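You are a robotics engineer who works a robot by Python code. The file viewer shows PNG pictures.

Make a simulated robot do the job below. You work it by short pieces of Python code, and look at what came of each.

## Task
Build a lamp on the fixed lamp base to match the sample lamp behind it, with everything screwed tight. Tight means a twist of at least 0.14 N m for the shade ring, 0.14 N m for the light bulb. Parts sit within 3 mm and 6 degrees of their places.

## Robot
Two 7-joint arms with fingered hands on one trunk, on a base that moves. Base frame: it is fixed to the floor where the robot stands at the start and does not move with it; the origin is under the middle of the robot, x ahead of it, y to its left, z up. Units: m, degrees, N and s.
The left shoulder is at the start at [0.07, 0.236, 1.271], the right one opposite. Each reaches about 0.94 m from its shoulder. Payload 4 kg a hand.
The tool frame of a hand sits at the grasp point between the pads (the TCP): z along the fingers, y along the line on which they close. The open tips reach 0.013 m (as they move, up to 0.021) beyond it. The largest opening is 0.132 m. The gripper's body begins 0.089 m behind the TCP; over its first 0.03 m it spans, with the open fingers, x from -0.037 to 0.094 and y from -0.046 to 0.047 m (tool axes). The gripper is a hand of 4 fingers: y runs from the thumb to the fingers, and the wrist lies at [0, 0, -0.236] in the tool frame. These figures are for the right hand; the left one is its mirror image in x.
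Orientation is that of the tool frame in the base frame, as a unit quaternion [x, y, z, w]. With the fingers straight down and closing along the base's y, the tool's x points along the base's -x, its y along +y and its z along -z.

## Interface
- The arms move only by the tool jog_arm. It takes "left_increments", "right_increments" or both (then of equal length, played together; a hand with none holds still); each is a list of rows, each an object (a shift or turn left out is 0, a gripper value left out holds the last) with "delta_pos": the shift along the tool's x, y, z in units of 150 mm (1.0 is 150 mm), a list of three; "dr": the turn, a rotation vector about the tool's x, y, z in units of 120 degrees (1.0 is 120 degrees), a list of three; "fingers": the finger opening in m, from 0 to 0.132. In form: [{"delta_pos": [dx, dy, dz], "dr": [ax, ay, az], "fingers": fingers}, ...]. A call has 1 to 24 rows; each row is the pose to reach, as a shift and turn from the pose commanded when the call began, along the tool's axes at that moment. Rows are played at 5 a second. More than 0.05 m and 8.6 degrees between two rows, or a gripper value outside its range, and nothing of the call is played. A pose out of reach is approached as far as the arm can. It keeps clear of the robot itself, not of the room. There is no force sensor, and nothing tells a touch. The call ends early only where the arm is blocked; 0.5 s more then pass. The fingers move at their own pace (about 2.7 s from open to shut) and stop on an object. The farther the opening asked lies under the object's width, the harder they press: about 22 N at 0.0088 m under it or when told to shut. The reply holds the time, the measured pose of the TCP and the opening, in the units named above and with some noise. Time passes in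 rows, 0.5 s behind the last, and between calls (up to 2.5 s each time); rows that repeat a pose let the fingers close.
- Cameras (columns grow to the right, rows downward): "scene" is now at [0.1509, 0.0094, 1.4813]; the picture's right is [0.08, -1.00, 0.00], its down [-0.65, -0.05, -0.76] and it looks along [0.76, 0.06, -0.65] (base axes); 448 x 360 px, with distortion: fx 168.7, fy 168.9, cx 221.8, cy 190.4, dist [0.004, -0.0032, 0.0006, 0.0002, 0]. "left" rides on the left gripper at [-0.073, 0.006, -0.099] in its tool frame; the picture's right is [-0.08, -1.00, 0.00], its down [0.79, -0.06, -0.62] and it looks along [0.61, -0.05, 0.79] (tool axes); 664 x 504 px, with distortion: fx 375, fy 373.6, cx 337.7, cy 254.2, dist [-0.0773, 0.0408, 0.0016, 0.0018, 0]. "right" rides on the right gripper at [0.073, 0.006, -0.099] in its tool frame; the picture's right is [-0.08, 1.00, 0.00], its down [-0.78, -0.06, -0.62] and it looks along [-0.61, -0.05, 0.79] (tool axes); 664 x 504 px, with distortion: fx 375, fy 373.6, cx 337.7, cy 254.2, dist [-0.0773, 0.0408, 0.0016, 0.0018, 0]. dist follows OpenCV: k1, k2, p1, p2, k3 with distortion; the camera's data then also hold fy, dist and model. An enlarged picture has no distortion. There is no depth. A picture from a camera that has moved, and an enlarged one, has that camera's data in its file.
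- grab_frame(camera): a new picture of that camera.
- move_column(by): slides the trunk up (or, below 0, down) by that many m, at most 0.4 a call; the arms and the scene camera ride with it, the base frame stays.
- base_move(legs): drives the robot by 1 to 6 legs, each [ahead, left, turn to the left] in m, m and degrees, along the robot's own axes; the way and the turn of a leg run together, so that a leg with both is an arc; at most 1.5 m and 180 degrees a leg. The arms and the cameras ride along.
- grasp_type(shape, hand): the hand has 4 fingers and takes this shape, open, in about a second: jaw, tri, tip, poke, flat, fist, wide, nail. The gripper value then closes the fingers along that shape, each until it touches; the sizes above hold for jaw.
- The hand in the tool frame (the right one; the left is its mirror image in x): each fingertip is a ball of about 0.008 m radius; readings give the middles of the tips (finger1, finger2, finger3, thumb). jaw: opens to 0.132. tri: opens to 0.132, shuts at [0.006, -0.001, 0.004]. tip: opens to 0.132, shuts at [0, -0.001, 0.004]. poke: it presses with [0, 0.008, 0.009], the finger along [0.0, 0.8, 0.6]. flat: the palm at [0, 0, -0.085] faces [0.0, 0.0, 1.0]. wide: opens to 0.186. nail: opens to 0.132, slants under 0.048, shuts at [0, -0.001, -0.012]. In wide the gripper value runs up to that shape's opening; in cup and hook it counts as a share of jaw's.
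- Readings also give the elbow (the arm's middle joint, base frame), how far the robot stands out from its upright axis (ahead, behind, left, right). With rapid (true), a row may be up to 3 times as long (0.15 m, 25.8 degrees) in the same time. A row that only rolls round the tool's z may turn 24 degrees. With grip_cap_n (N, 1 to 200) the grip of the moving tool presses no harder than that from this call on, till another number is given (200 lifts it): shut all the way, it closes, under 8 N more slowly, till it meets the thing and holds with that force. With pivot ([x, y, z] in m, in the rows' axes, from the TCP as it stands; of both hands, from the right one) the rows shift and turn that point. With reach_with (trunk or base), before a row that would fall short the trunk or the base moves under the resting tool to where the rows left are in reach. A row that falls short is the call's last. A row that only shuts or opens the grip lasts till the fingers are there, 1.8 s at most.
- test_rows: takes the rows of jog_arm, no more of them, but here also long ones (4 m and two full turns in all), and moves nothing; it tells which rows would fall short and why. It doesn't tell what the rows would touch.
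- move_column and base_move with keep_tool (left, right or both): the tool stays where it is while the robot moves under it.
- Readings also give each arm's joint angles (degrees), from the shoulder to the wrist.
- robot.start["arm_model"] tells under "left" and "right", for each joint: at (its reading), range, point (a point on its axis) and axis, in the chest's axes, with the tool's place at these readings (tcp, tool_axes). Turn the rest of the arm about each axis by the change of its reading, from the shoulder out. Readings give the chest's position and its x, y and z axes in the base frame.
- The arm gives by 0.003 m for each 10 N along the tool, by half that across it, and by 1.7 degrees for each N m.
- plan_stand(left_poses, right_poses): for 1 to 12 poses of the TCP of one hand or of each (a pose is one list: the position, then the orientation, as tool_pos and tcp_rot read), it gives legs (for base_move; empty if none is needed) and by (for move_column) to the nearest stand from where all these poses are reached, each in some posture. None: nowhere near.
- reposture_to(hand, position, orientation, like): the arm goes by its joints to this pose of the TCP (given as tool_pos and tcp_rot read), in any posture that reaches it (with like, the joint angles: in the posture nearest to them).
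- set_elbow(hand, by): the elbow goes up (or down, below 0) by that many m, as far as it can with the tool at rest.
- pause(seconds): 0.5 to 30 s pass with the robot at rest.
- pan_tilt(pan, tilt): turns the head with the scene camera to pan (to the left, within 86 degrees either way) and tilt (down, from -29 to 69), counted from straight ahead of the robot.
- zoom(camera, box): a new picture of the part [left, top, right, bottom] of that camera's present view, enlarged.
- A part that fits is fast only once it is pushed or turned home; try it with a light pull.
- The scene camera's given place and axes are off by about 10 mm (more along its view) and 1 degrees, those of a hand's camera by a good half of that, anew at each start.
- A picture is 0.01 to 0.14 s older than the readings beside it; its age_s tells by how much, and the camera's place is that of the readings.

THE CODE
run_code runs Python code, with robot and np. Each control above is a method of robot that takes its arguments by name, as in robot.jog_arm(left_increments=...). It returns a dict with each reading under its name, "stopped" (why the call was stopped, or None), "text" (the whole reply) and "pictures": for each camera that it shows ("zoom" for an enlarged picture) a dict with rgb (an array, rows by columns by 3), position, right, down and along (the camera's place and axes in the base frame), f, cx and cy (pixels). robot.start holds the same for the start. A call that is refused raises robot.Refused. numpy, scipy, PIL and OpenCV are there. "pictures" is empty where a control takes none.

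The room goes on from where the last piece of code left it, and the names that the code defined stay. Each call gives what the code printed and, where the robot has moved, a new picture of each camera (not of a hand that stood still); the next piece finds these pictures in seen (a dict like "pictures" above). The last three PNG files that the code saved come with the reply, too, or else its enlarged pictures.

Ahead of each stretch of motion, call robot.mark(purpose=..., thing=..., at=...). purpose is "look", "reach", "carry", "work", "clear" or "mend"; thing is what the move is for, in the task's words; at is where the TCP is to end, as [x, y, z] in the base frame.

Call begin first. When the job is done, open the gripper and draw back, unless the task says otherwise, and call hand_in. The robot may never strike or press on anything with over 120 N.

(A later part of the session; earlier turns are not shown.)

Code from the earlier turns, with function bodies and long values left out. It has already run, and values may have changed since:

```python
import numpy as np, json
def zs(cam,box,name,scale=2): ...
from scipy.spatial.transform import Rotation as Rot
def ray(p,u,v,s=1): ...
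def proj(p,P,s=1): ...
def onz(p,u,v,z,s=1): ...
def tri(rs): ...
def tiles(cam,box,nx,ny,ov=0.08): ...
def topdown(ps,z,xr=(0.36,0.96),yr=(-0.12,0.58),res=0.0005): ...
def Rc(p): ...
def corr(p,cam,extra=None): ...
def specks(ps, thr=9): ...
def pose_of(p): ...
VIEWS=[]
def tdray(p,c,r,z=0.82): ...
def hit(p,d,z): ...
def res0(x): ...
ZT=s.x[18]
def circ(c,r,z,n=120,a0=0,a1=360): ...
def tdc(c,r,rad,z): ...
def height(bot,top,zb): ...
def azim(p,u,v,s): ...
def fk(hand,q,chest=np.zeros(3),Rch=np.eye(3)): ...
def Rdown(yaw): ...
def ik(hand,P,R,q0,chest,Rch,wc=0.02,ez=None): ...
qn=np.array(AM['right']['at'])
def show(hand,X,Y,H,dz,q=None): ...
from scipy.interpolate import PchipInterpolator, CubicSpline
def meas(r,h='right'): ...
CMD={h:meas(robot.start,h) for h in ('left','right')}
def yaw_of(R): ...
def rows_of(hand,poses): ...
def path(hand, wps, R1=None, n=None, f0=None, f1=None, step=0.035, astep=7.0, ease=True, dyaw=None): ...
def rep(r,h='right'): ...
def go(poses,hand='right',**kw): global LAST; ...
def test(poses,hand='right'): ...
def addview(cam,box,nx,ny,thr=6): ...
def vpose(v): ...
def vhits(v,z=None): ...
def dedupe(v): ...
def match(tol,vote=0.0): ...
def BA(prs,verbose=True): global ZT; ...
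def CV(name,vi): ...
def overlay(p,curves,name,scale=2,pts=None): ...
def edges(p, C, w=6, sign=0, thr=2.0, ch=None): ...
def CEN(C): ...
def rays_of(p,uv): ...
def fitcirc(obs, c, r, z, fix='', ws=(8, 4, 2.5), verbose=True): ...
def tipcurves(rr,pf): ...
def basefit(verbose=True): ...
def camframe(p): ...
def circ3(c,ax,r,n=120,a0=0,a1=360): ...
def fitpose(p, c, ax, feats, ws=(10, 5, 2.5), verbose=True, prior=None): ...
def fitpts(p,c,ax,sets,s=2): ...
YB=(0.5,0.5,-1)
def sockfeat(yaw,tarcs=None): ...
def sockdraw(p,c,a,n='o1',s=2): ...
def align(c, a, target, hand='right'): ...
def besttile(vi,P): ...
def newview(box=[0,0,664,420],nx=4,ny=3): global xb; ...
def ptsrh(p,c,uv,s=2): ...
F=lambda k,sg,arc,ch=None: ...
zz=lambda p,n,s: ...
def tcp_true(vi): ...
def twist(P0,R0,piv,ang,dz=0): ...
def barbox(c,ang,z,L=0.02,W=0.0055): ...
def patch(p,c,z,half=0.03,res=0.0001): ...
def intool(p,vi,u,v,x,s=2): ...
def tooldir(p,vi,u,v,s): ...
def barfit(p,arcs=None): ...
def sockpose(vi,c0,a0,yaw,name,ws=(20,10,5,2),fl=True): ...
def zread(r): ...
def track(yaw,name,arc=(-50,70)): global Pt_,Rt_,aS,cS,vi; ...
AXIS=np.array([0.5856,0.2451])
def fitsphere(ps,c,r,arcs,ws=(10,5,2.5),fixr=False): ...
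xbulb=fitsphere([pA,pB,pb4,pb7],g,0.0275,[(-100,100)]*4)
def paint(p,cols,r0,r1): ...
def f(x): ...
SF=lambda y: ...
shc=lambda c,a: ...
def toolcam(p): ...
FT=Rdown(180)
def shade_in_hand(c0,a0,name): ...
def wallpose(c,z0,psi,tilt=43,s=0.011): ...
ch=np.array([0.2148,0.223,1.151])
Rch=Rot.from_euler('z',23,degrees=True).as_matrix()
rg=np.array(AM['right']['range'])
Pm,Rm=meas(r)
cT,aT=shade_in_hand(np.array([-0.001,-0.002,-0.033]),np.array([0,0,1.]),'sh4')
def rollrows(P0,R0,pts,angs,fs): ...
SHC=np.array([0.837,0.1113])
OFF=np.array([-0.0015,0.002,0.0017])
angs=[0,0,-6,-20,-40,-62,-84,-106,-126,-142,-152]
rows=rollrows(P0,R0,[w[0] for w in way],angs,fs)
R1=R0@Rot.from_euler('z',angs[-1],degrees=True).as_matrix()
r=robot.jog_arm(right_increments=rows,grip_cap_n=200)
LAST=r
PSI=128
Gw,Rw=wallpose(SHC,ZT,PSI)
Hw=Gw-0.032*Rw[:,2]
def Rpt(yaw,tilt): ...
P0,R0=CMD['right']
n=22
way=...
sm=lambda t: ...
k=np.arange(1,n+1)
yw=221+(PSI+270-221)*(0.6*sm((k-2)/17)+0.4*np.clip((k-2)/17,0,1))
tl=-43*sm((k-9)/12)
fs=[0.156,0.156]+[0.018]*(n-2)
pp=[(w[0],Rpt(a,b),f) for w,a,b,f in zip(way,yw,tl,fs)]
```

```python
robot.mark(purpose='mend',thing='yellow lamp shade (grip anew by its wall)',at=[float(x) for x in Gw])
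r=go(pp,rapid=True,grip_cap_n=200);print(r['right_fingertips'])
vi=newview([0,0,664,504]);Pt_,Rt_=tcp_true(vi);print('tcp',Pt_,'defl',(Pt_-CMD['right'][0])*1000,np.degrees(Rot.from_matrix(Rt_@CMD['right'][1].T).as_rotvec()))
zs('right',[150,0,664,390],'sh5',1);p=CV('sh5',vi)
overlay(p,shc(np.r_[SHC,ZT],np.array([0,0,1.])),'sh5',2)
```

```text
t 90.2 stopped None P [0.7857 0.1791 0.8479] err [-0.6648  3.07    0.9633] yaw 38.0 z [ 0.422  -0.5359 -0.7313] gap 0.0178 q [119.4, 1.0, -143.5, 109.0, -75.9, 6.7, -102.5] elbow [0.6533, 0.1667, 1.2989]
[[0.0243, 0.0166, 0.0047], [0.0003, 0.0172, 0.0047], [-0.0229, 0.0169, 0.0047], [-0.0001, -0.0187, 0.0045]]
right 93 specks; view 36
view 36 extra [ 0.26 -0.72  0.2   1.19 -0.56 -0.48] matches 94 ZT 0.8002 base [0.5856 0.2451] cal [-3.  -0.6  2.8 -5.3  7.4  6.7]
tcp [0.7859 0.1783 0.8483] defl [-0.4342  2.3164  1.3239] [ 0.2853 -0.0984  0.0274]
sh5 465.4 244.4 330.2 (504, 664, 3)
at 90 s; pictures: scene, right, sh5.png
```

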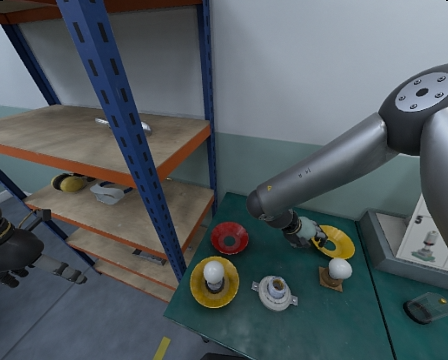

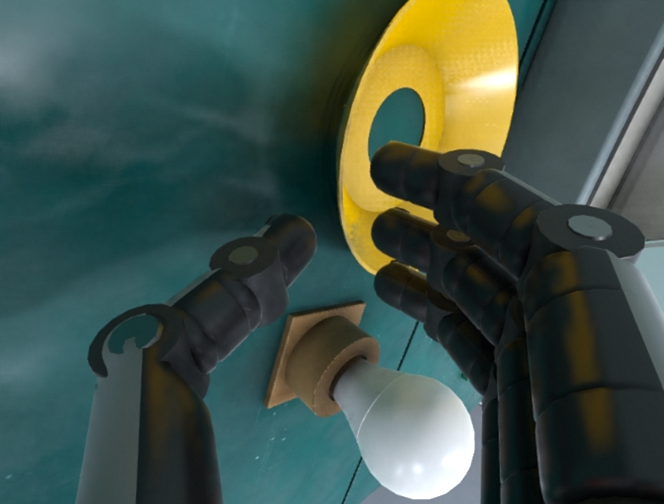

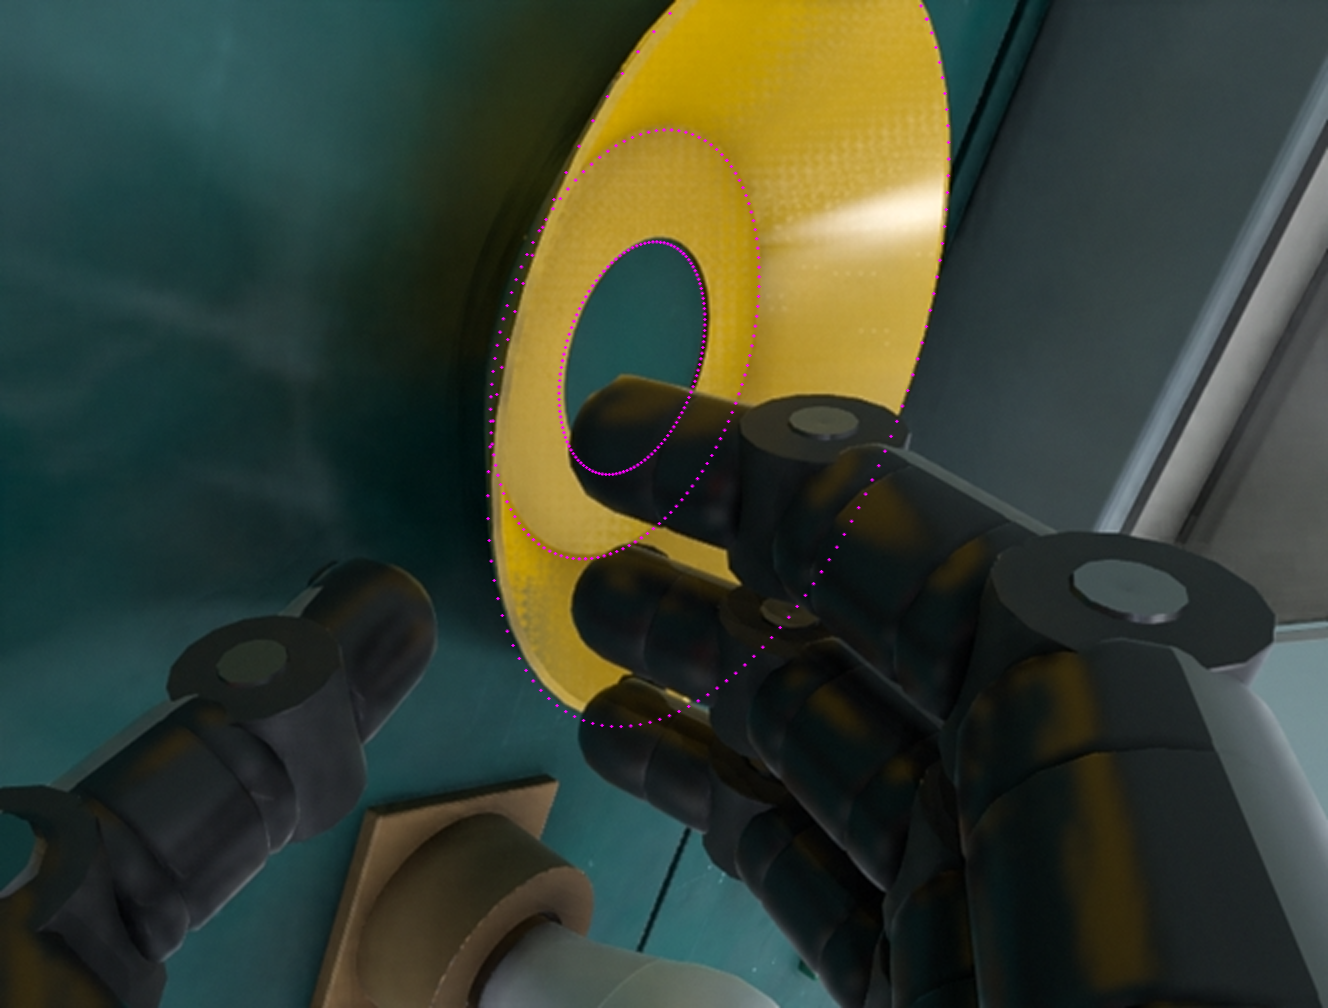

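```python
OFF=Pt_-CMD['right'][0]
G=Gw-OFF+0.0012*Rw[:,1]
robot.mark(purpose='reach',thing='yellow lamp shade',at=[float(x) for x in Gw])
pp=path('right',[G],n=5,f1=0.013)+[(G,Rw,0.0)]*4
r=go(pp,grip_cap_n=15);print(r['right_fingertips'])
vi=newview([0,0,664,504]);Pt_,Rt_=tcp_true(vi);print('tcp',Pt_,'defl',(Pt_-CMD['right'][0])*1000)
def shadepose(vi,c0,a0,psi,name,ws=(16,8,4,2.5),scale=2):
    zs('right',[230,0,664,400],name,1);p=CV(name,vi)
    fe=[(0.069,0.0297,-1,[(psi-190,psi-10)],YB),(0.0232,0.001,1,[(psi-170,psi-60)],YB),(0.0421,0.0018,0,[(psi-170,psi-20)])]
    c,a=fitpose(p,c0,a0,fe,ws=ws);overlay(p,shc(c,a)+[circ(AXIS,0.0215,0.8655,60)],name,scale);return c,a
cH,aH=shadepose(vi,np.r_[SHC,ZT],np.array([0,0,1.]),PSI,'sh6')
```

```text
t 93.3 stopped None P [0.7974 0.1618 0.8257] err [-1.8755  3.9755  0.9722] yaw 38.1 z [ 0.4224 -0.5353 -0.7314] gap 0.0016 q [116.7, 2.6, -146.3, 107.7, -74.1, 3.2, -103.4] elbow [0.6643, 0.16, 1.2843]
[[0.0224, 0.0099, 0.0052], [-0.0001, 0.0063, 0.004], [-0.0228, 0.0089, 0.0052], [0.0, -0.0085, 0.0033]]
right 43 specks; view 37
view 37 extra [-0.06  0.29 -0.14 -0.98 -0.01 -0.91] matches 5 ZT 0.8002 base [0.5856 0.2451] cal [-3.  -0.5  2.7 -5.4  7.5  6.6]
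tcp [0.7988 0.1611 0.8252] defl [-0.427   3.2393  0.4985]
sh6 455.5 235.3 321.4 (504, 664, 3)
c [0.839  0.1081 0.7986] axis [-0.0087  0.0046  1.    ] tilt 0.6 n [44, 44, 45] med 0.14
at 93 s; pictures: scene, right, sh6.png
```

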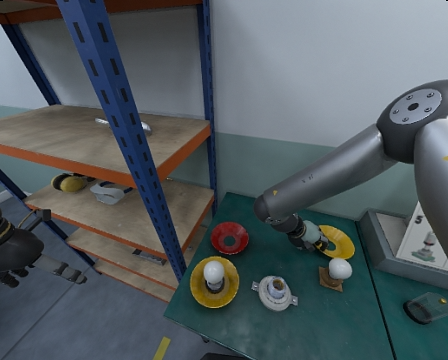

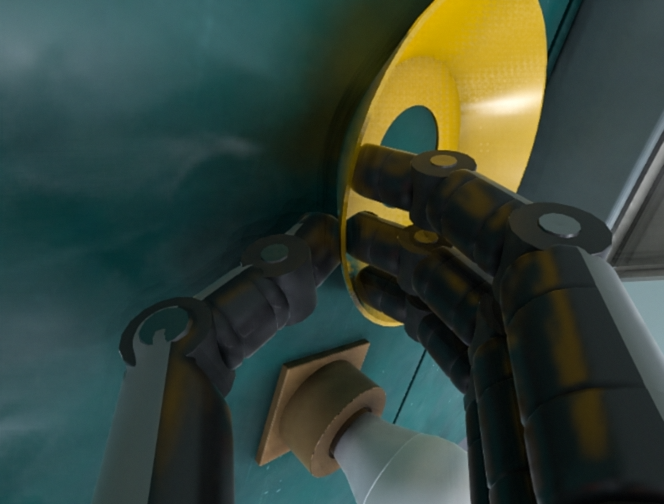

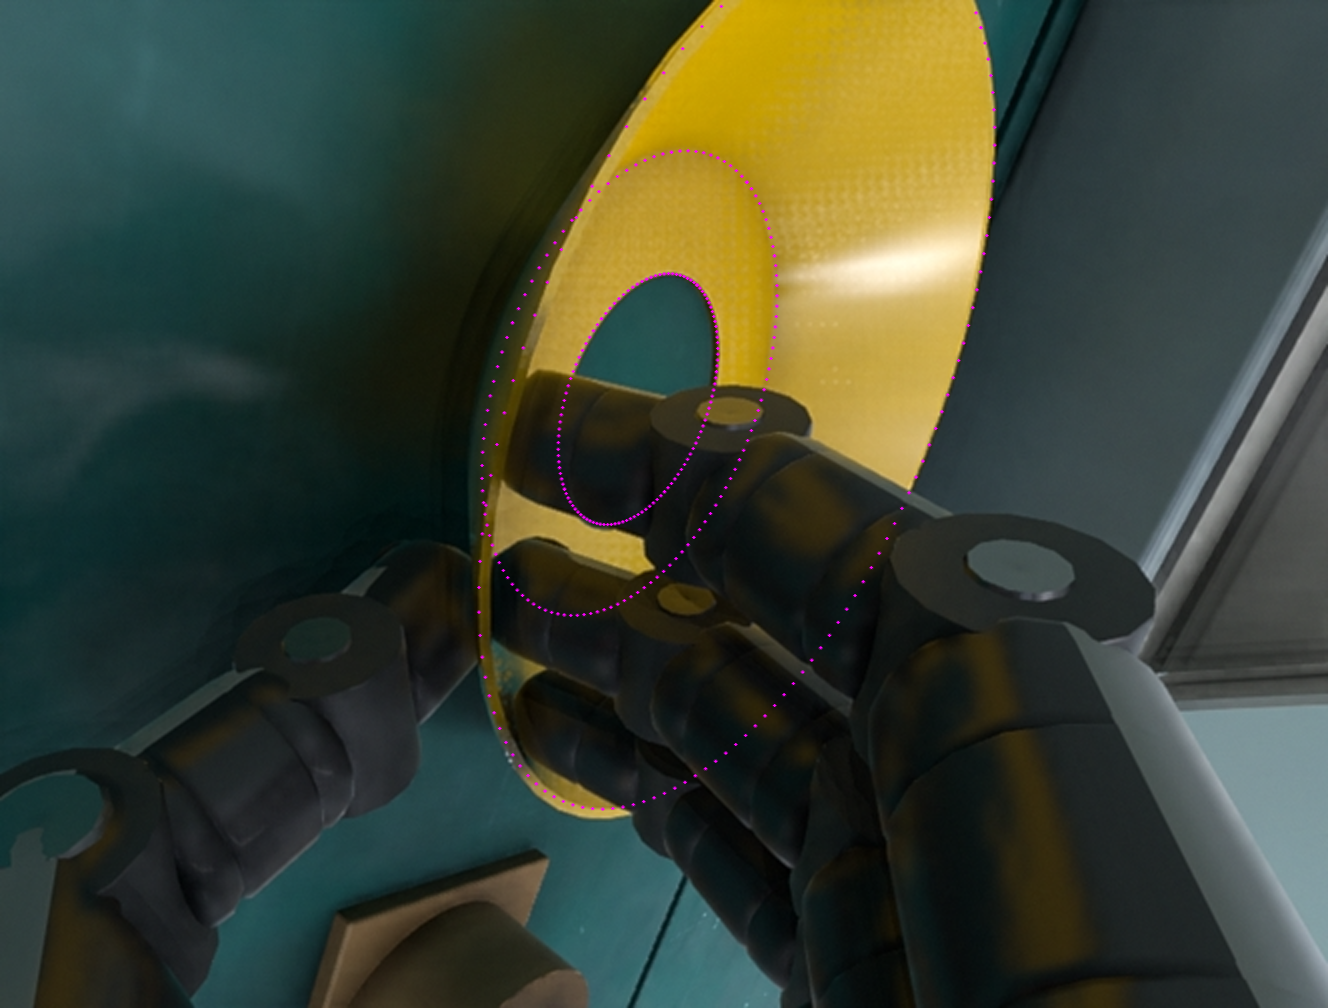

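```python
P0,R0=CMD['right']
robot.mark(purpose='carry',thing='yellow lamp shade',at=[0.64,0.28,0.855])
r=go(path('right',[P0+[-0.001,0.006,0.03]],n=4));print(r['right_fingertips'])
def shadepose(vi,c0,a0,psi,name,ws=(20,10,5,2.5),scale=2,hole=True):
    zs('right',[230,0,664,400],name,1);p=CV(name,vi)
    fe=[(0.069,0.0297,-1,[(psi-190,psi-55),(psi+25,psi+60)],YB),(0.0421,0.0018,0,[(psi-170,psi-80)])]+([(0.0232,0.001,1,[(psi-175,psi-50)],YB)] if hole else [])
    c,a=fitpose(p,c0,a0,fe,ws=ws);overlay(p,shc(c,a)+[circ(AXIS,0.0215,0.8655,60)],name,scale);return c,a
Pp,Rp=Pt_,Rt_;vi=newview([0,0,664,504]);Pt_,Rt_=tcp_true(vi);print('tcp',Pt_,'defl',(Pt_-CMD['right'][0])*1000)
cH,aH=shadepose(vi,Pt_+(np.r_[SHC,ZT]-Pp),aH,PSI,'sh7');print('in tool',Rt_.T@(cH-Pt_),Rt_.T@aH)
```

```text
t 95.2 stopped None P [0.7967 0.1643 0.857 ] err [-1.5755  0.4755  2.2722] yaw 38.0 z [ 0.4207 -0.5361 -0.7319] gap 0.0017 q [120.6, 3.4, -144.4, 109.4, -75.6, 5.8, -104.7] elbow [0.6569, 0.152, 1.3045]
[[0.0224, 0.0099, 0.0052], [0.0005, 0.0075, 0.0048], [-0.0228, 0.0089, 0.0052], [0.0, -0.0085, 0.0033]]
right 99 specks; view 38
view 38 extra [-0.13  0.13 -0.35 -1.28  0.29 -0.91] matches 98 ZT 0.8003 base [0.5856 0.2451] cal [-3.1 -0.5  2.7 -5.4  7.6  6.3]
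tcp [0.7971 0.1654 0.8554] defl [-1.1367  1.5998  0.6897]
sh7 455.5 235.3 321.4 (504, 664, 3)
c [0.8369 0.1114 0.8283] axis [-0.0117  0.0948  0.9954] tilt 5.5 n [13, 19, 9] med 0.23
in tool [-0.002   0.0309  0.0654] [ 0.0526  0.6149 -0.7868]
at 95 s; pictures: scene, right, sh7.png
```

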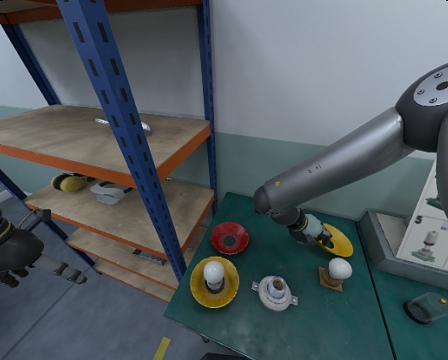

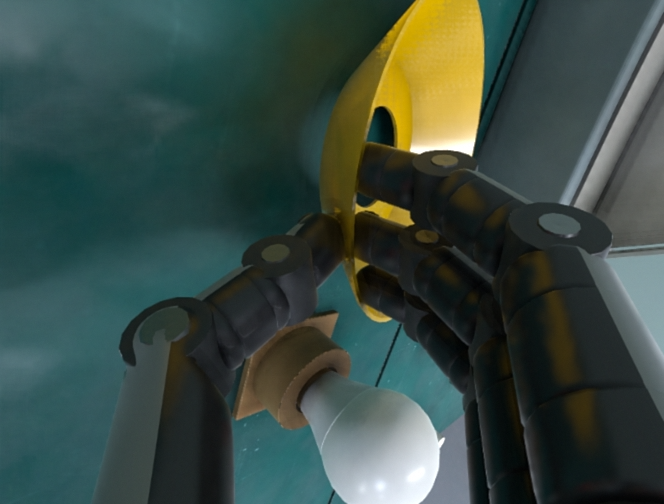

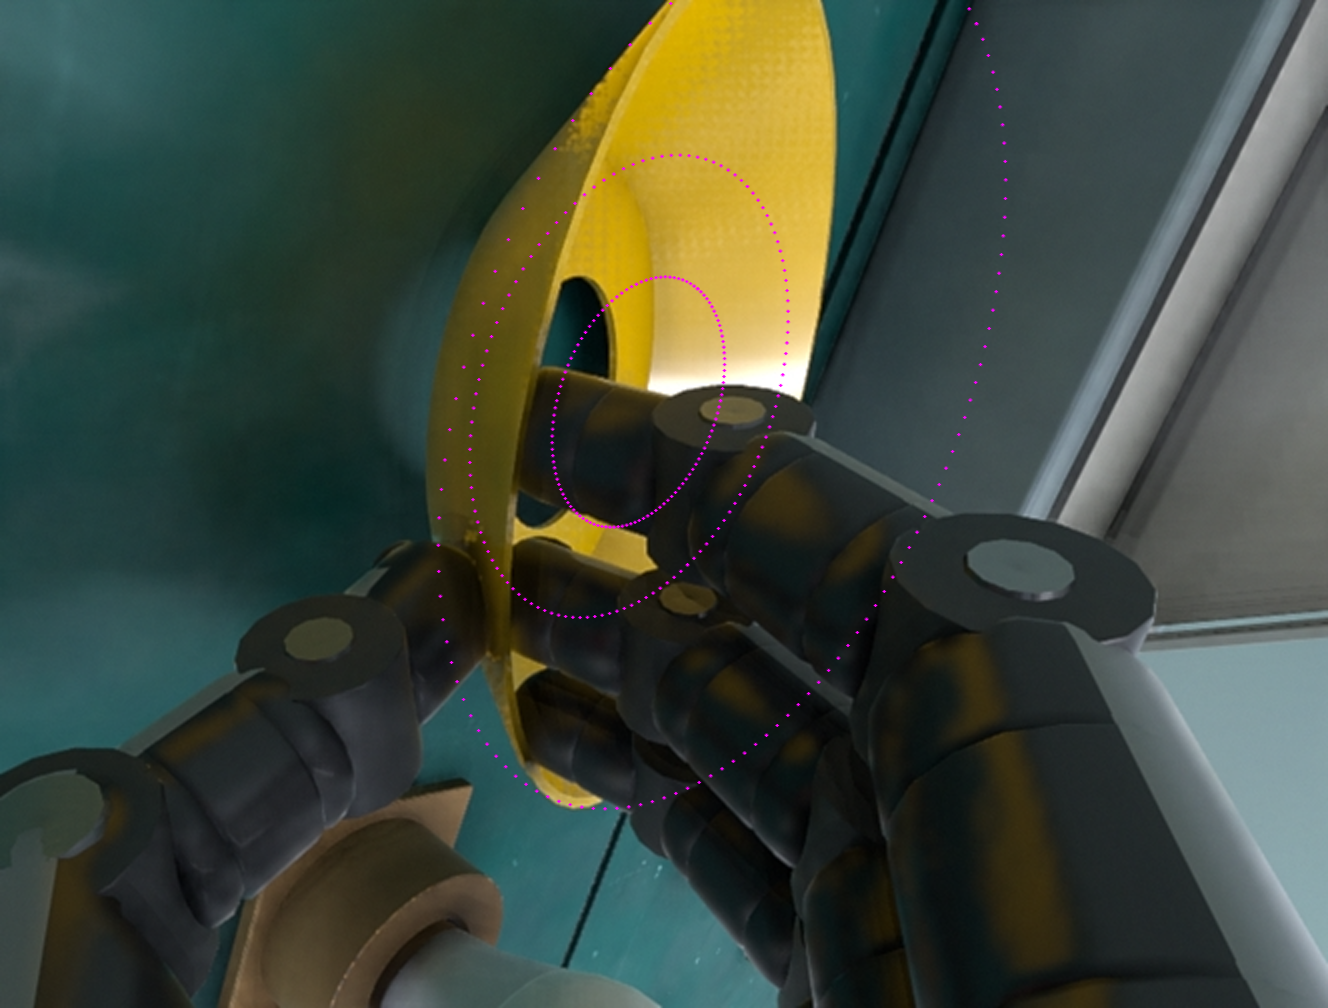

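```python
p=CV('sh7',vi);er=np.array([np.cos(np.radians(PSI)),np.sin(np.radians(PSI)),0])
a0=np.array([0,0,1.])-0.3*er
cH,aH=fitpts(p,np.r_[SHC,ZT+0.013]+0.008*er,a0,[(0.069,0.0297,[(836,130),(826,10),(815,340),(570,806),(520,770)]),(0.068,0.0297,[(600,165),(545,330),(515,470),(650,45)]),(0.0232,0.001,[(578,276),(612,350),(535,527)]),(0.0421,0.0018,[(654,290),(625,185)])])
vs=addview('scene',[175,200,365,358],3,3);dedupe(vs);vsi=len(VIEWS)-1;BA(match(0.002,0.008),False);BA(match(0.0012),False)
zs('scene',[290,205,370,275],'m3',1);pm=CV('m3',vsi);p=CV('sh7',vi)
cH,aH=fitpose([p,pm],cH,aH,[[(0.069,0.0297,-1,[(PSI-190,PSI-90)],YB),(0.0232,0.001,1,[(PSI-175,PSI-70)],YB)],[(0.069,0.0297,-1,[(-90,60)],YB)]],ws=(8,4,2))
overlay(p,shc(cH,aH),'o1',1);overlay(pm,shc(cH,aH),'o2',2)
print('lowest floor edge h',cH[2]-0.043*np.hypot(aH[0],aH[1])-ZT,'far rim h',cH[2]+0.0297*aH[2]-0.069*np.hypot(aH[0],aH[1])-ZT,'in tool',Rt_.T@(cH-Pt_),Rt_.T@aH)
```

```text
pts fit [0.8308 0.1206 0.8167] [ 0.1388 -0.1998  0.9699] tilt 14.1 rms 0.48
scene 329 specks; view 39
m3 866.5 -330.9 -74.6 (358, 448, 3)
c [0.8315 0.1197 0.8172] axis [ 0.1574 -0.2058  0.9659] tilt 15.0 n [27, 35, 48] med 0.05
lowest floor edge h 0.005783268881949688 far rim h 0.027733165773116353 in tool [-0.0012  0.0161  0.0669] [ 0.0009  0.8456 -0.5339]
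at 95 s; pictures: m3.png, o1.png, o2.png
```

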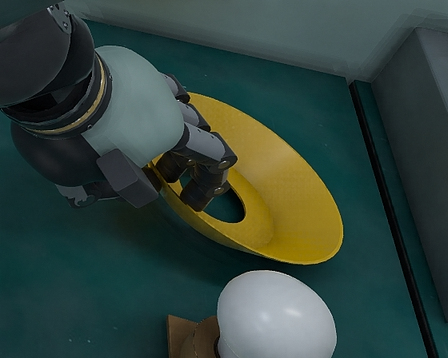

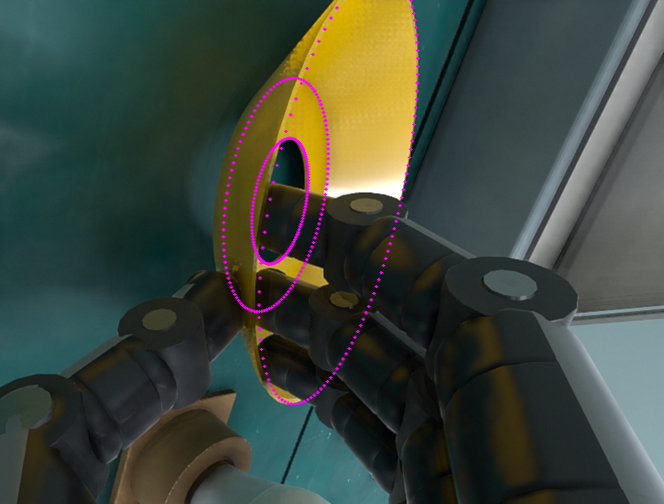

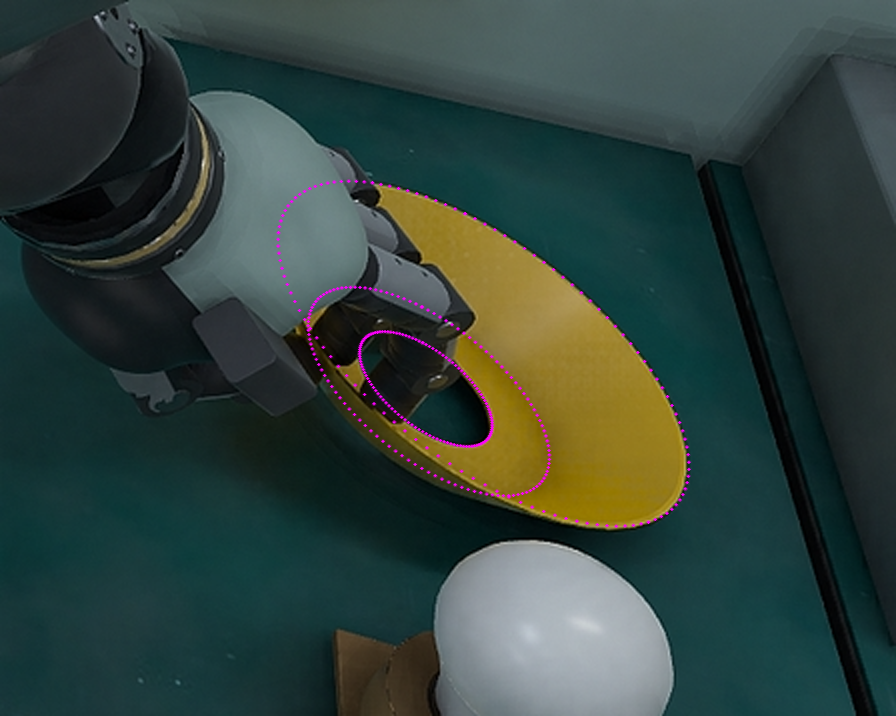

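```python
cTs,aTs=Rt_.T@(cH-Pt_),Rt_.T@aH
def shade_hand(c,psi,lean):
    R=Rpt(psi-90,-lean);return np.array(c)-R@cTs,R
def plan(n=22):
    W=np.array([cH,cH+[-0.004,0.015,0.04],[0.78,0.185,0.893],[0.68,0.225,0.90],[0.60,0.243,0.895],[AXIS[0],AXIS[1],0.888]])
    d=np.r_[0,np.cumsum(np.linalg.norm(np.diff(W,axis=0),axis=1))];sp=PchipInterpolator(d/d[-1],W)
    t=np.arange(1,n+1)/n;s=0.5*t+0.5*sm(t);out=[]
    for ti,si in zip(t,s):
        u=np.clip((ti-0.15)/0.8,0,1);psi=128+(25-128)*(0.5*u+0.5*sm(u));lean=43+13*sm((ti-0.6)/0.4)
        P,R=shade_hand(sp(si),psi,lean);out.append((P-(Pt_-CMD['right'][0]),R,None))
    return out
pp=plan();print(test(pp));q=np.array(LAST['right_joint angles'])
for k,(P,R,_) in enumerate(pp):
    q,e,pts=ik('right',P,R,q,ch,Rch,wc=0.05)
    if k%2: print(k,P.round(3),q.round(0),'%.4f'%e,'elbow',pts[3].round(2),'wrist',pts[4].round(2),pts[5].round(2))
```

```text
right hand would fall short: row 9, 10, 11, 12, 13, 14, 15, 16, 17, 18, 19, 20, 21, 22 (row 9: joint 3, 5 at its end (1 is at the shoulder); short by 0.004 m and 2.0 degrees; another posture of the arm reaches the last pose; with reach_with the robot looks for a place from which the rows are in reach)
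right fingertips at the last pose, as now bent (base frame): [[0.645, 0.247, 0.918], [0.637, 0.269, 0.916], [0.626, 0.289, 0.918], [0.646, 0.273, 0.905]]
1 [0.797 0.17  0.874] [ 123.    2. -145.  109.  -75.    9. -106.] 0.0000 elbow [0.65 0.16 1.32] wrist [0.65 0.33 1.1 ] [0.7  0.3  1.05]
3 [0.796 0.181 0.895] [ 126.   -0. -145.  107.  -75.   14. -106.] 0.0000 elbow [0.63 0.16 1.33] wrist [0.65 0.35 1.12] [0.7  0.31 1.07]
5 [0.791 0.204 0.914] [ 126.   -6. -146.   99.  -76.   26. -105.] 0.0000 elbow [0.62 0.19 1.33] wrist [0.66 0.38 1.13] [0.72 0.35 1.09]
7 [0.776 0.232 0.928] [ 124.  -11. -147.   87.  -81.   38. -105.] 0.0000 elbow [0.6  0.22 1.32] wrist [0.68 0.42 1.14] [0.73 0.39 1.1 ]
9 [0.761 0.252 0.933] [ 123.  -13. -147.   82.  -84.   47.  -99.] 0.0092 elbow [0.6  0.23 1.31] wrist [0.68 0.44 1.14] [0.74 0.4  1.11]
11 [0.741 0.265 0.936] [ 123.  -12. -147.   80.  -84.   56.  -89.] 0.0186 elbow [0.6  0.23 1.31] wrist [0.69 0.44 1.15] [0.75 0.4  1.12]
13 [0.719 0.271 0.937] [ 123.  -10. -147.   80.  -84.   64.  -79.] 0.0224 elbow [0.61 0.22 1.31] wrist [0.7  0.43 1.15] [0.76 0.39 1.12]
15 [0.698 0.274 0.934] [ 121.   -8. -147.   79.  -84.   71.  -69.] 0.0258 elbow [0.63 0.21 1.3 ] wrist [0.72 0.42 1.14] [0.78 0.38 1.11]
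17 [0.678 0.273 0.927] [ 118.   -5. -147.   79.  -84.   77.  -60.] 0.0267 elbow [0.64 0.2  1.29] wrist [0.74 0.4  1.13] [0.79 0.36 1.09]
19 [0.66  0.27  0.921] [ 116.   -2. -147.   79.  -84.   82.  -54.] 0.0236 elbow [0.65 0.18 1.28] wrist [0.75 0.39 1.11] [0.8  0.34 1.07]
21 [0.646 0.27  0.911] [ 114.   -2. -147.   78.  -84.   84.  -53.] 0.0185 elbow [0.66 0.18 1.27] wrist [0.76 0.39 1.1 ] [0.8  0.34 1.05]
at 95 s; pictures: scene
```

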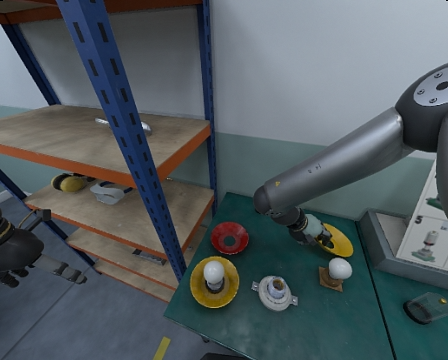

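```python
def plan(psi1=8,dz=0.0,lmid=33,l1=56,n=22,z0=None):
    c0=cH+[0,0,dz]
    W=np.array([c0,np.r_[c0[:2]+[-0.008,0.03],max(c0[2]+0.005,0.86)],[0.775,0.195,0.888],[0.68,0.235,0.897],[0.605,0.244,0.895],[AXIS[0],AXIS[1],0.886]])
    d=np.r_[0,np.cumsum(np.linalg.norm(np.diff(W,axis=0),axis=1))];sp=PchipInterpolator(d/d[-1],W)
    t=np.arange(1,n+1)/n;s=0.5*t+0.5*sm(t);out=[]
    for ti,si in zip(t,s):
        u=np.clip((ti-0.05)/0.9,0,1);psi=128+(psi1-128)*(0.7*u+0.3*sm(u));lean=43+(lmid-43)*sm(ti/0.3)+(l1-lmid)*sm((ti-0.55)/0.45)
        P,R=shade_hand(sp(si),psi,lean);out.append((P-(Pt_-CMD['right'][0]),R,None))
    return out
for dz in (0,0.05,0.08):
  for lmid in (43,33):
    for psi1 in (8,):
        pp=plan(psi1,dz,lmid);q=np.array(LAST['right_joint angles']);es=[];mg=[]
        for P,R,_ in pp[1::2]:
            q,e,pts=ik('right',P,R,q,ch+[0,0,dz],Rch,wc=0.05);es.append(e);mg.append(np.minimum(q-rg[:,0],rg[:,1]-q)[:6].min())
        print(dz,lmid,psi1,'maxerr %.4f'%max(es),'margins',np.round(mg),q.round(0))
  q,e,pts=ik('right',np.array([0.896,0.386,0.814]),Rdown(190),qn,ch+[0,0,dz],Rch,wc=0.05);print('   ring',q.round(0),e)
```

```text
0 43 8 maxerr 0.0322 margins [1. 0. 0. 0. 0. 0. 0. 0. 0. 0. 0.] [ 112.    8. -147.   78.  -78.   87.  -39.]
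0 33 8 maxerr 0.0133 margins [2. 2. 0. 0. 0. 0. 0. 0. 0. 0. 0.] [ 112.    8. -147.   78.  -78.   87.  -39.]
   ring [  99.   -1. -133.   41.  -66.   38.   60.] 1.8452328097138055e-06
0.05 43 8 maxerr 0.0247 margins [2. 0. 0. 0. 0. 0. 0. 0. 0. 0. 0.] [ 107.   10. -147.   77.  -66.   83.  -28.]
0.05 33 8 maxerr 0.0069 margins [2. 3. 2. 0. 0. 0. 0. 0. 0. 0. 0.] [ 107.   10. -147.   77.  -66.   83.  -28.]
   ring [  92.   -3. -133.   35.  -64.   36.   59.] 2.536190572490118e-06
0.08 43 8 maxerr 0.0225 margins [2. 0. 0. 0. 0. 0. 0. 0. 0. 0. 0.] [ 104.    9. -147.   74.  -64.   81.  -28.]
0.08 33 8 maxerr 0.0050 margins [2. 3. 2. 0. 0. 0. 0. 0. 0. 0. 0.] [ 104.    9. -147.   74.  -64.   81.  -28.]
   ring [  89.   -5. -136.   32.  -60.   37.   60.] 3.428829176171485e-06
at 95 s; pictures: none, as the robot has not moved
```

```python
def plan(psi1=3,lmid=22,l1=54,n=24):
    c0=cH
    W=np.array([c0,c0+[-0.006,0.025,0.04],[0.775,0.205,0.895],[0.69,0.24,0.905],[0.61,0.245,0.90],[AXIS[0],AXIS[1],0.884]])
    d=np.r_[0,np.cumsum(np.linalg.norm(np.diff(W,axis=0),axis=1))];sp=PchipInterpolator(d/d[-1],W)
    t=np.arange(1,n+1)/n;s=0.6*t+0.4*sm(t);out=[]
    for ti,si in zip(t,s):
        u=np.clip((ti-0.06)/0.8,0,1);psi=128+(psi1-128)*(0.8*u+0.2*sm(u));lean=43+(lmid-43)*sm((ti-0.04)/0.3)+(l1-lmid)*sm((ti-0.6)/0.4)
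        P,R=shade_hand(sp(si),psi,lean);out.append((P-(Pt_-CMD['right'][0]),R,None))
    return out
pp=plan();print(test(pp))
print('steps',np.round([np.degrees(Rot.from_matrix(a[1].T@b[1]).magnitude()) for a,b in zip(pp[:-1],pp[1:])],1))
for P,R,_ in pp[::2]:
    c=P+R@cTs;a=R@aTs;C=np.vstack([circ3(c+0.0297*a,a,0.069),circ3(c,a,0.043)])
    print(c.round(3),'low %.3f'%C[:,2].min(),'bulb %.3f'%(np.linalg.norm(C-xbulb[:3],axis=1).min()-0.0275),'tilt %.0f'%np.degrees(np.arccos(a[2])))
```

```text
every row is in reach
right fingertips at the last pose, as now bent (base frame): [[0.64, 0.224, 0.916], [0.641, 0.248, 0.914], [0.638, 0.27, 0.916], [0.651, 0.248, 0.903]]
steps [3.2 6.3 7.2 7.6 7.7 7.4 7.  7.  7.1 7.2 7.2 7.1 7.  6.9 7.  7.4 7.6 7.7 7.5 5.7 3.8 2.6 1. ]
[0.832 0.122 0.825] low 0.814 bulb 0.035 tilt 15
[0.83  0.134 0.845] low 0.831 bulb 0.033 tilt 19
[0.824 0.149 0.862] low 0.843 bulb 0.030 tilt 27
[0.81  0.171 0.878] low 0.854 bulb 0.023 tilt 34
[0.788 0.194 0.89 ] low 0.865 bulb 0.021 tilt 36
[0.763 0.212 0.897] low 0.872 bulb 0.023 tilt 36
[0.733 0.227 0.902] low 0.877 bulb 0.028 tilt 36
[0.7   0.237 0.904] low 0.879 bulb 0.042 tilt 35
[0.668 0.241 0.904] low 0.882 bulb 0.062 tilt 30
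[0.638 0.243 0.902] low 0.887 bulb 0.083 tilt 21
[0.613 0.243 0.9  ] low 0.891 bulb 0.094 tilt 11
[0.594 0.243 0.89 ] low 0.886 bulb 0.096 tilt 5
at 95 s; pictures: scene
```

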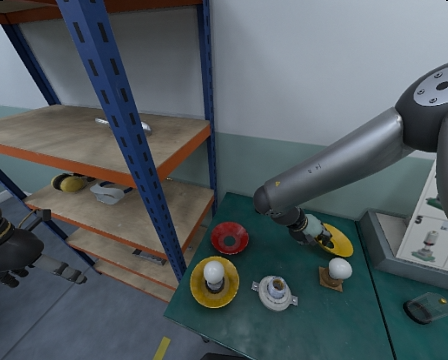

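```python
import inspect
zs('scene',[150,170,400,358],'s0',2)
zs('right',[0,0,664,504],'r0',1)
```

```text
s0 301.5 128.2 47.3 (358, 448, 3)
r0 361.4 339.4 255.6 (504, 664, 3)
at 95 s; pictures: s0.png, r0.png
```

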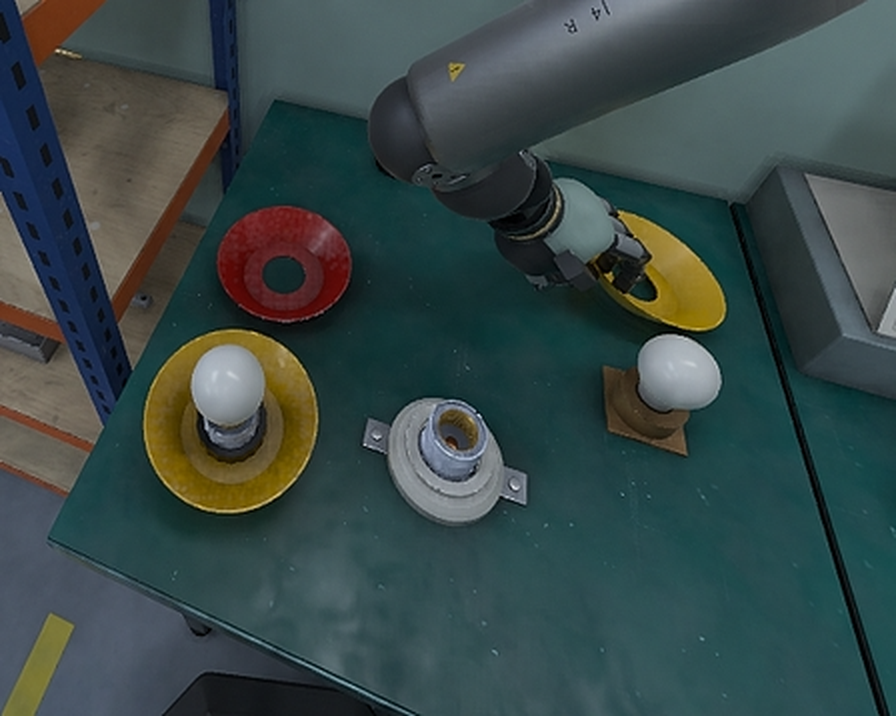

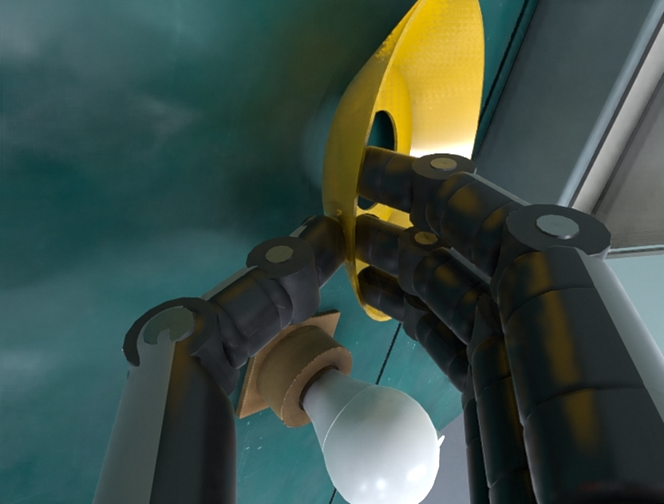

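```python
robot.mark(purpose='carry',thing='yellow shade',at=[float(x) for x in pp[-1][0]])
r=go(pp,grip_cap_n=200)
zs('scene',[150,170,400,358],'s0',2)
zs('right',[0,0,664,504],'r0',1)
```

```text
t 100.4 stopped None P [0.6496 0.2467 0.9114] err [-0.7083  1.058   1.8061] yaw -87.0 z [-0.8061 -0.0413 -0.5904] gap 0.0011 q [113.0, 19.5, -137.3, 84.8, -72.9, 77.5, -23.2] elbow [0.6978, 0.0671, 1.2611]
s0 301.5 128.2 47.3 (358, 448, 3)
r0 361.4 339.4 255.6 (504, 664, 3)
at 100 s; pictures: scene, right, s0.png, r0.png
```

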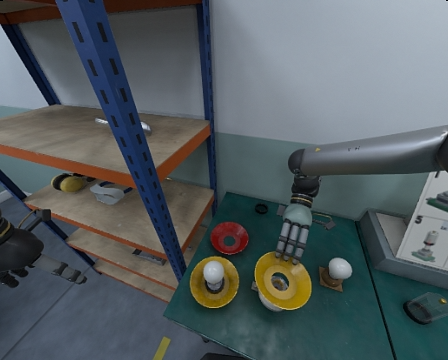

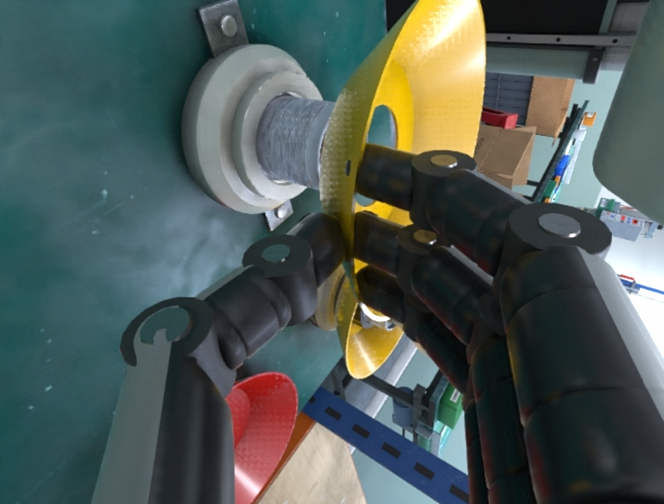

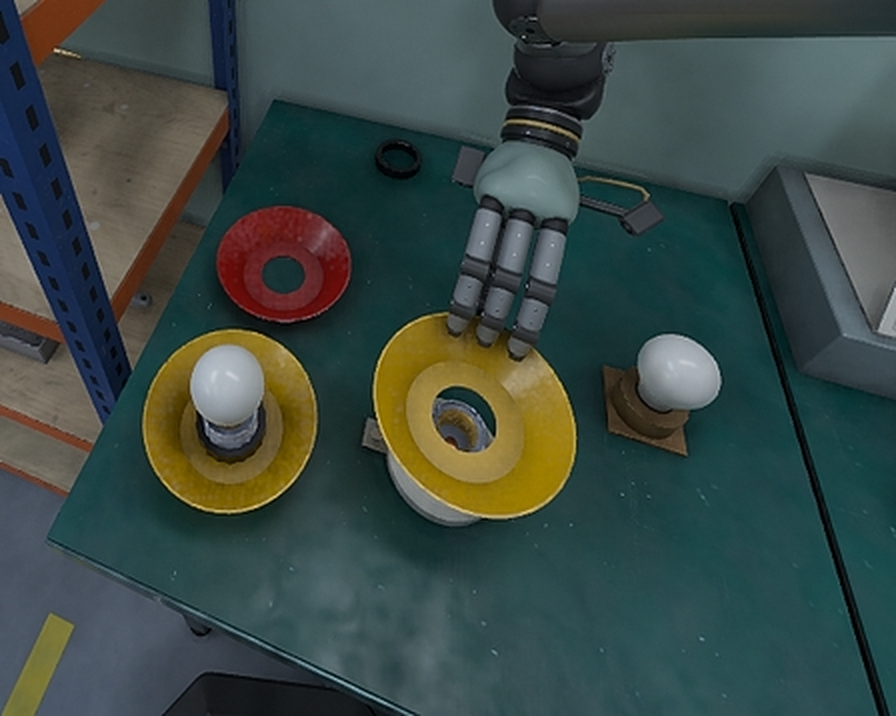

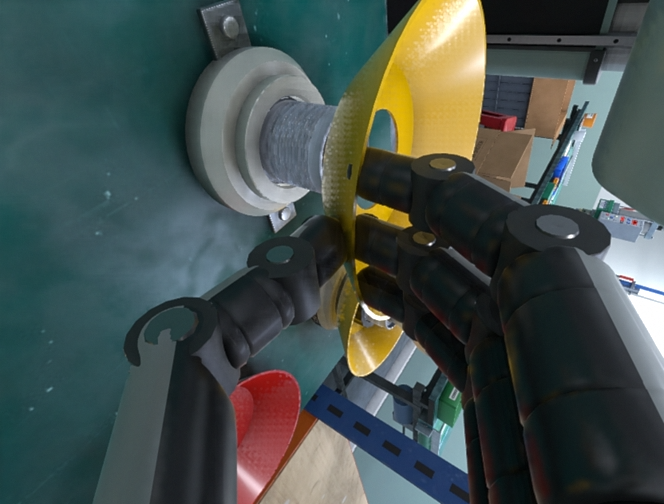

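```python
vr=newview([0,0,330,504],2,3)
v=addview('scene',[175,200,365,358],3,3);dedupe(v);BA(match(0.002,0.008),False);BA(match(0.0012),False);vs=len(VIEWS)-1
print(vr,vs,(VIEWS[vs]['extra']*1000).round(2))
Pt_,Rt_=tcp_true(vr);print(Pt_,Pt_-CMD['right'][0],np.degrees(Rot.from_matrix(Rt_@CMD['right'][1].T).as_rotvec()))
c0=Pt_+Rt_@cTs;a0=Rt_@aTs;print(c0,a0)
zs('scene',[245,243,322,320],'s1',2);ps=CV('s1',vs)
overlay(ps,shc(c0,a0)+[circ(AXIS,0.0215,0.8655,60)],'s1',2)
zs('right',[170,0,520,330],'r1',2);pr=CV('r1',vr)
overlay(pr,shc(c0,a0)+[circ(AXIS,0.022,0.8655,60),circ(AXIS,0.022,0.83,60)],'r1',2)
```

```text
right 76 specks; view 40
view 40 extra [ 0.34  0.52 -0.43 -0.53  0.42  0.49] matches 335 ZT 0.8003 base [0.5855 0.2451] cal [-3.  -0.5  2.6 -5.4  7.5  6.4]
scene 322 specks; view 41
40 41 [-0.    0.09 -0.05  0.01 -0.13  0.09]
[0.6493 0.2471 0.91  ] [-0.001   0.0015  0.0004] [-0.0963 -0.4137 -0.1871]
[0.5859 0.2452 0.8833] [-0.0722 -0.0024  0.9974]
s1 788.1 -63.8 -245.0 (358, 448, 3)
r1 551.3 321.9 390.6 (504, 664, 3)
at 100 s; pictures: s1.png, r1.png
```

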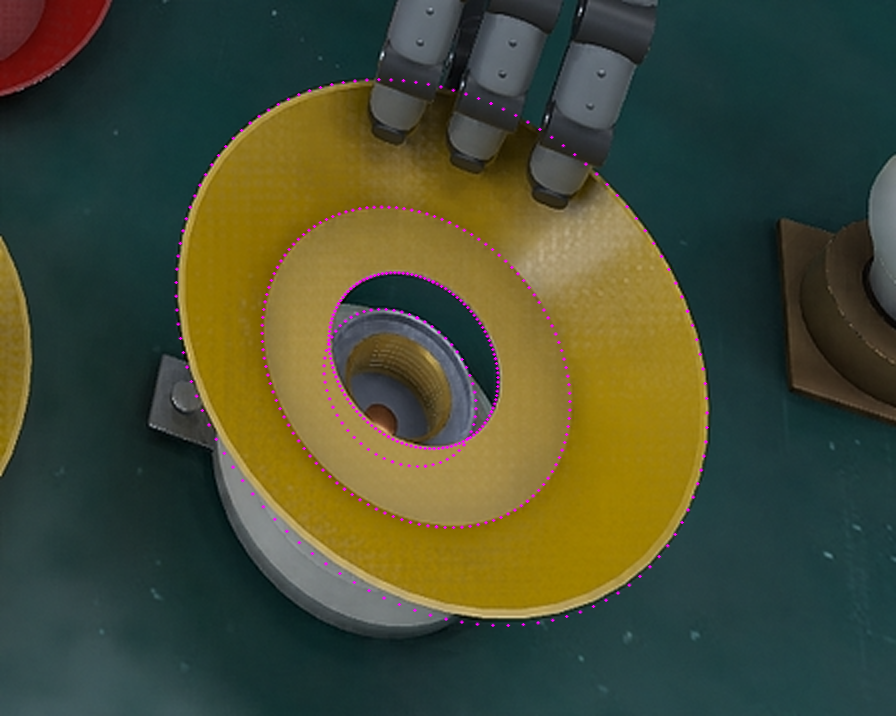

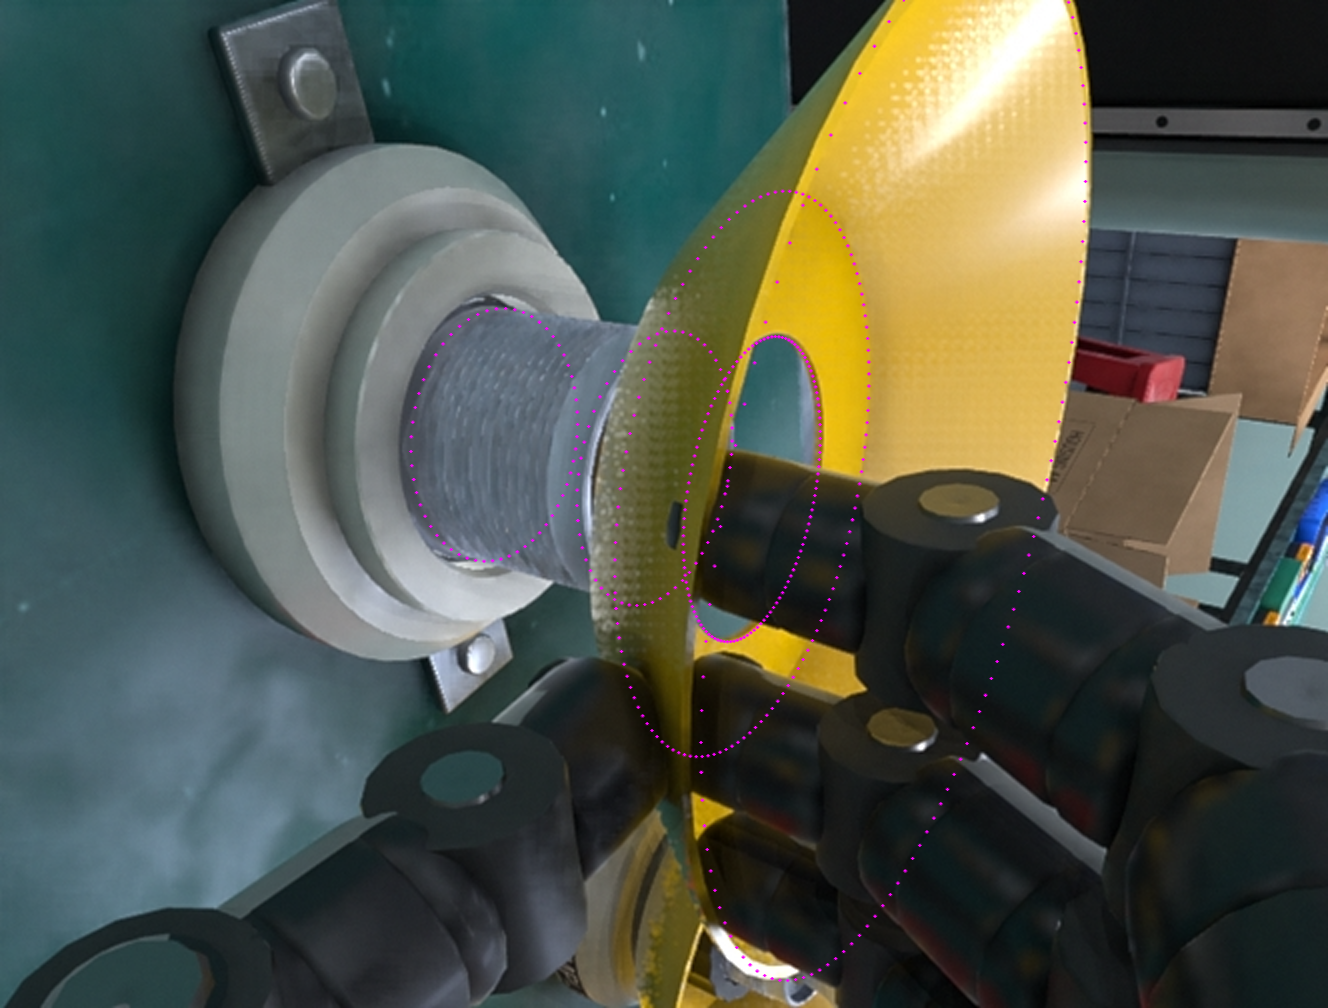

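```python
fs=[(0.069,0.0297,-1,[(60,150),(200,320)],YB),(0.0421,0.0018,0,[(0,359)]),(0.0232,0.001,1,[(0,359)],YB)]
fr=[(0.069,0.0297,-1,[(190,250)],YB),(0.0232,0.001,1,[(170,250)],YB)]
c1,a1=fitpose([ps,pr],c0,a0,[fs,fr],ws=(6,3,2))
c2,a2=fitpose(ps,c0,a0,fs,ws=(6,3,2))
overlay(ps,shc(c1,a1)+[circ(AXIS,0.0215,0.8655,60)],'s1',2)
overlay(pr,shc(c1,a1)+[circ(AXIS,0.022,0.8655,60),circ(AXIS,0.022,0.83,60)],'r1',2)
print(LAST.keys())
print({k:LAST[k] for k in LAST if 'right' in k or k=='fingertips'})
```

```text
c [0.5867 0.2447 0.8828] axis [-0.0511  0.011   0.9986] tilt 3.0 n [84, 138, 143, 20, 23] med 0.11
c [0.5867 0.2447 0.8827] axis [-0.0517  0.0092  0.9986] tilt 3.0 n [84, 138, 143] med 0.11
dict_keys(['stopped', 'text', 'time', 'left_tool_pos', 'left_tcp_rot', 'left_finger_gap', 'left_shape', 'left_fingertips', 'left_joint angles', 'left_elbow', 'right_tool_pos', 'right_tcp_rot', 'right_finger_gap', 'right_shape', 'right_fingertips', 'right_joint angles', 'right_elbow', "right joints allow a turn about the tool's z of", 'trunk travel left (down, up)', 'robot x, y, heading', 'stands out', 'chest position', 'chest axes', 'head pan, tilt', 'pictures'])
{'right_tool_pos': [0.6496, 0.2467, 0.9114], 'right_tcp_rot': [0.647, -0.614, -0.312, 0.328], 'right_finger_gap': 0.0011, 'right_shape': 'wide', 'right_fingertips': [[0.0224, 0.0099, 0.0052], [0.0, 0.0056, 0.0052], [-0.0227, 0.009, 0.005], [0.0, -0.0085, 0.0033]], 'right_joint angles': [113.0, 19.5, -137.3, 84.8, -72.9, 77.5, -23.2], 'right_elbow': [0.6978, 0.0671, 1.2611], "right joints allow a turn about the tool's z of": [200.0, -160.0]}
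at 100 s; pictures: s1.png, r1.png
```

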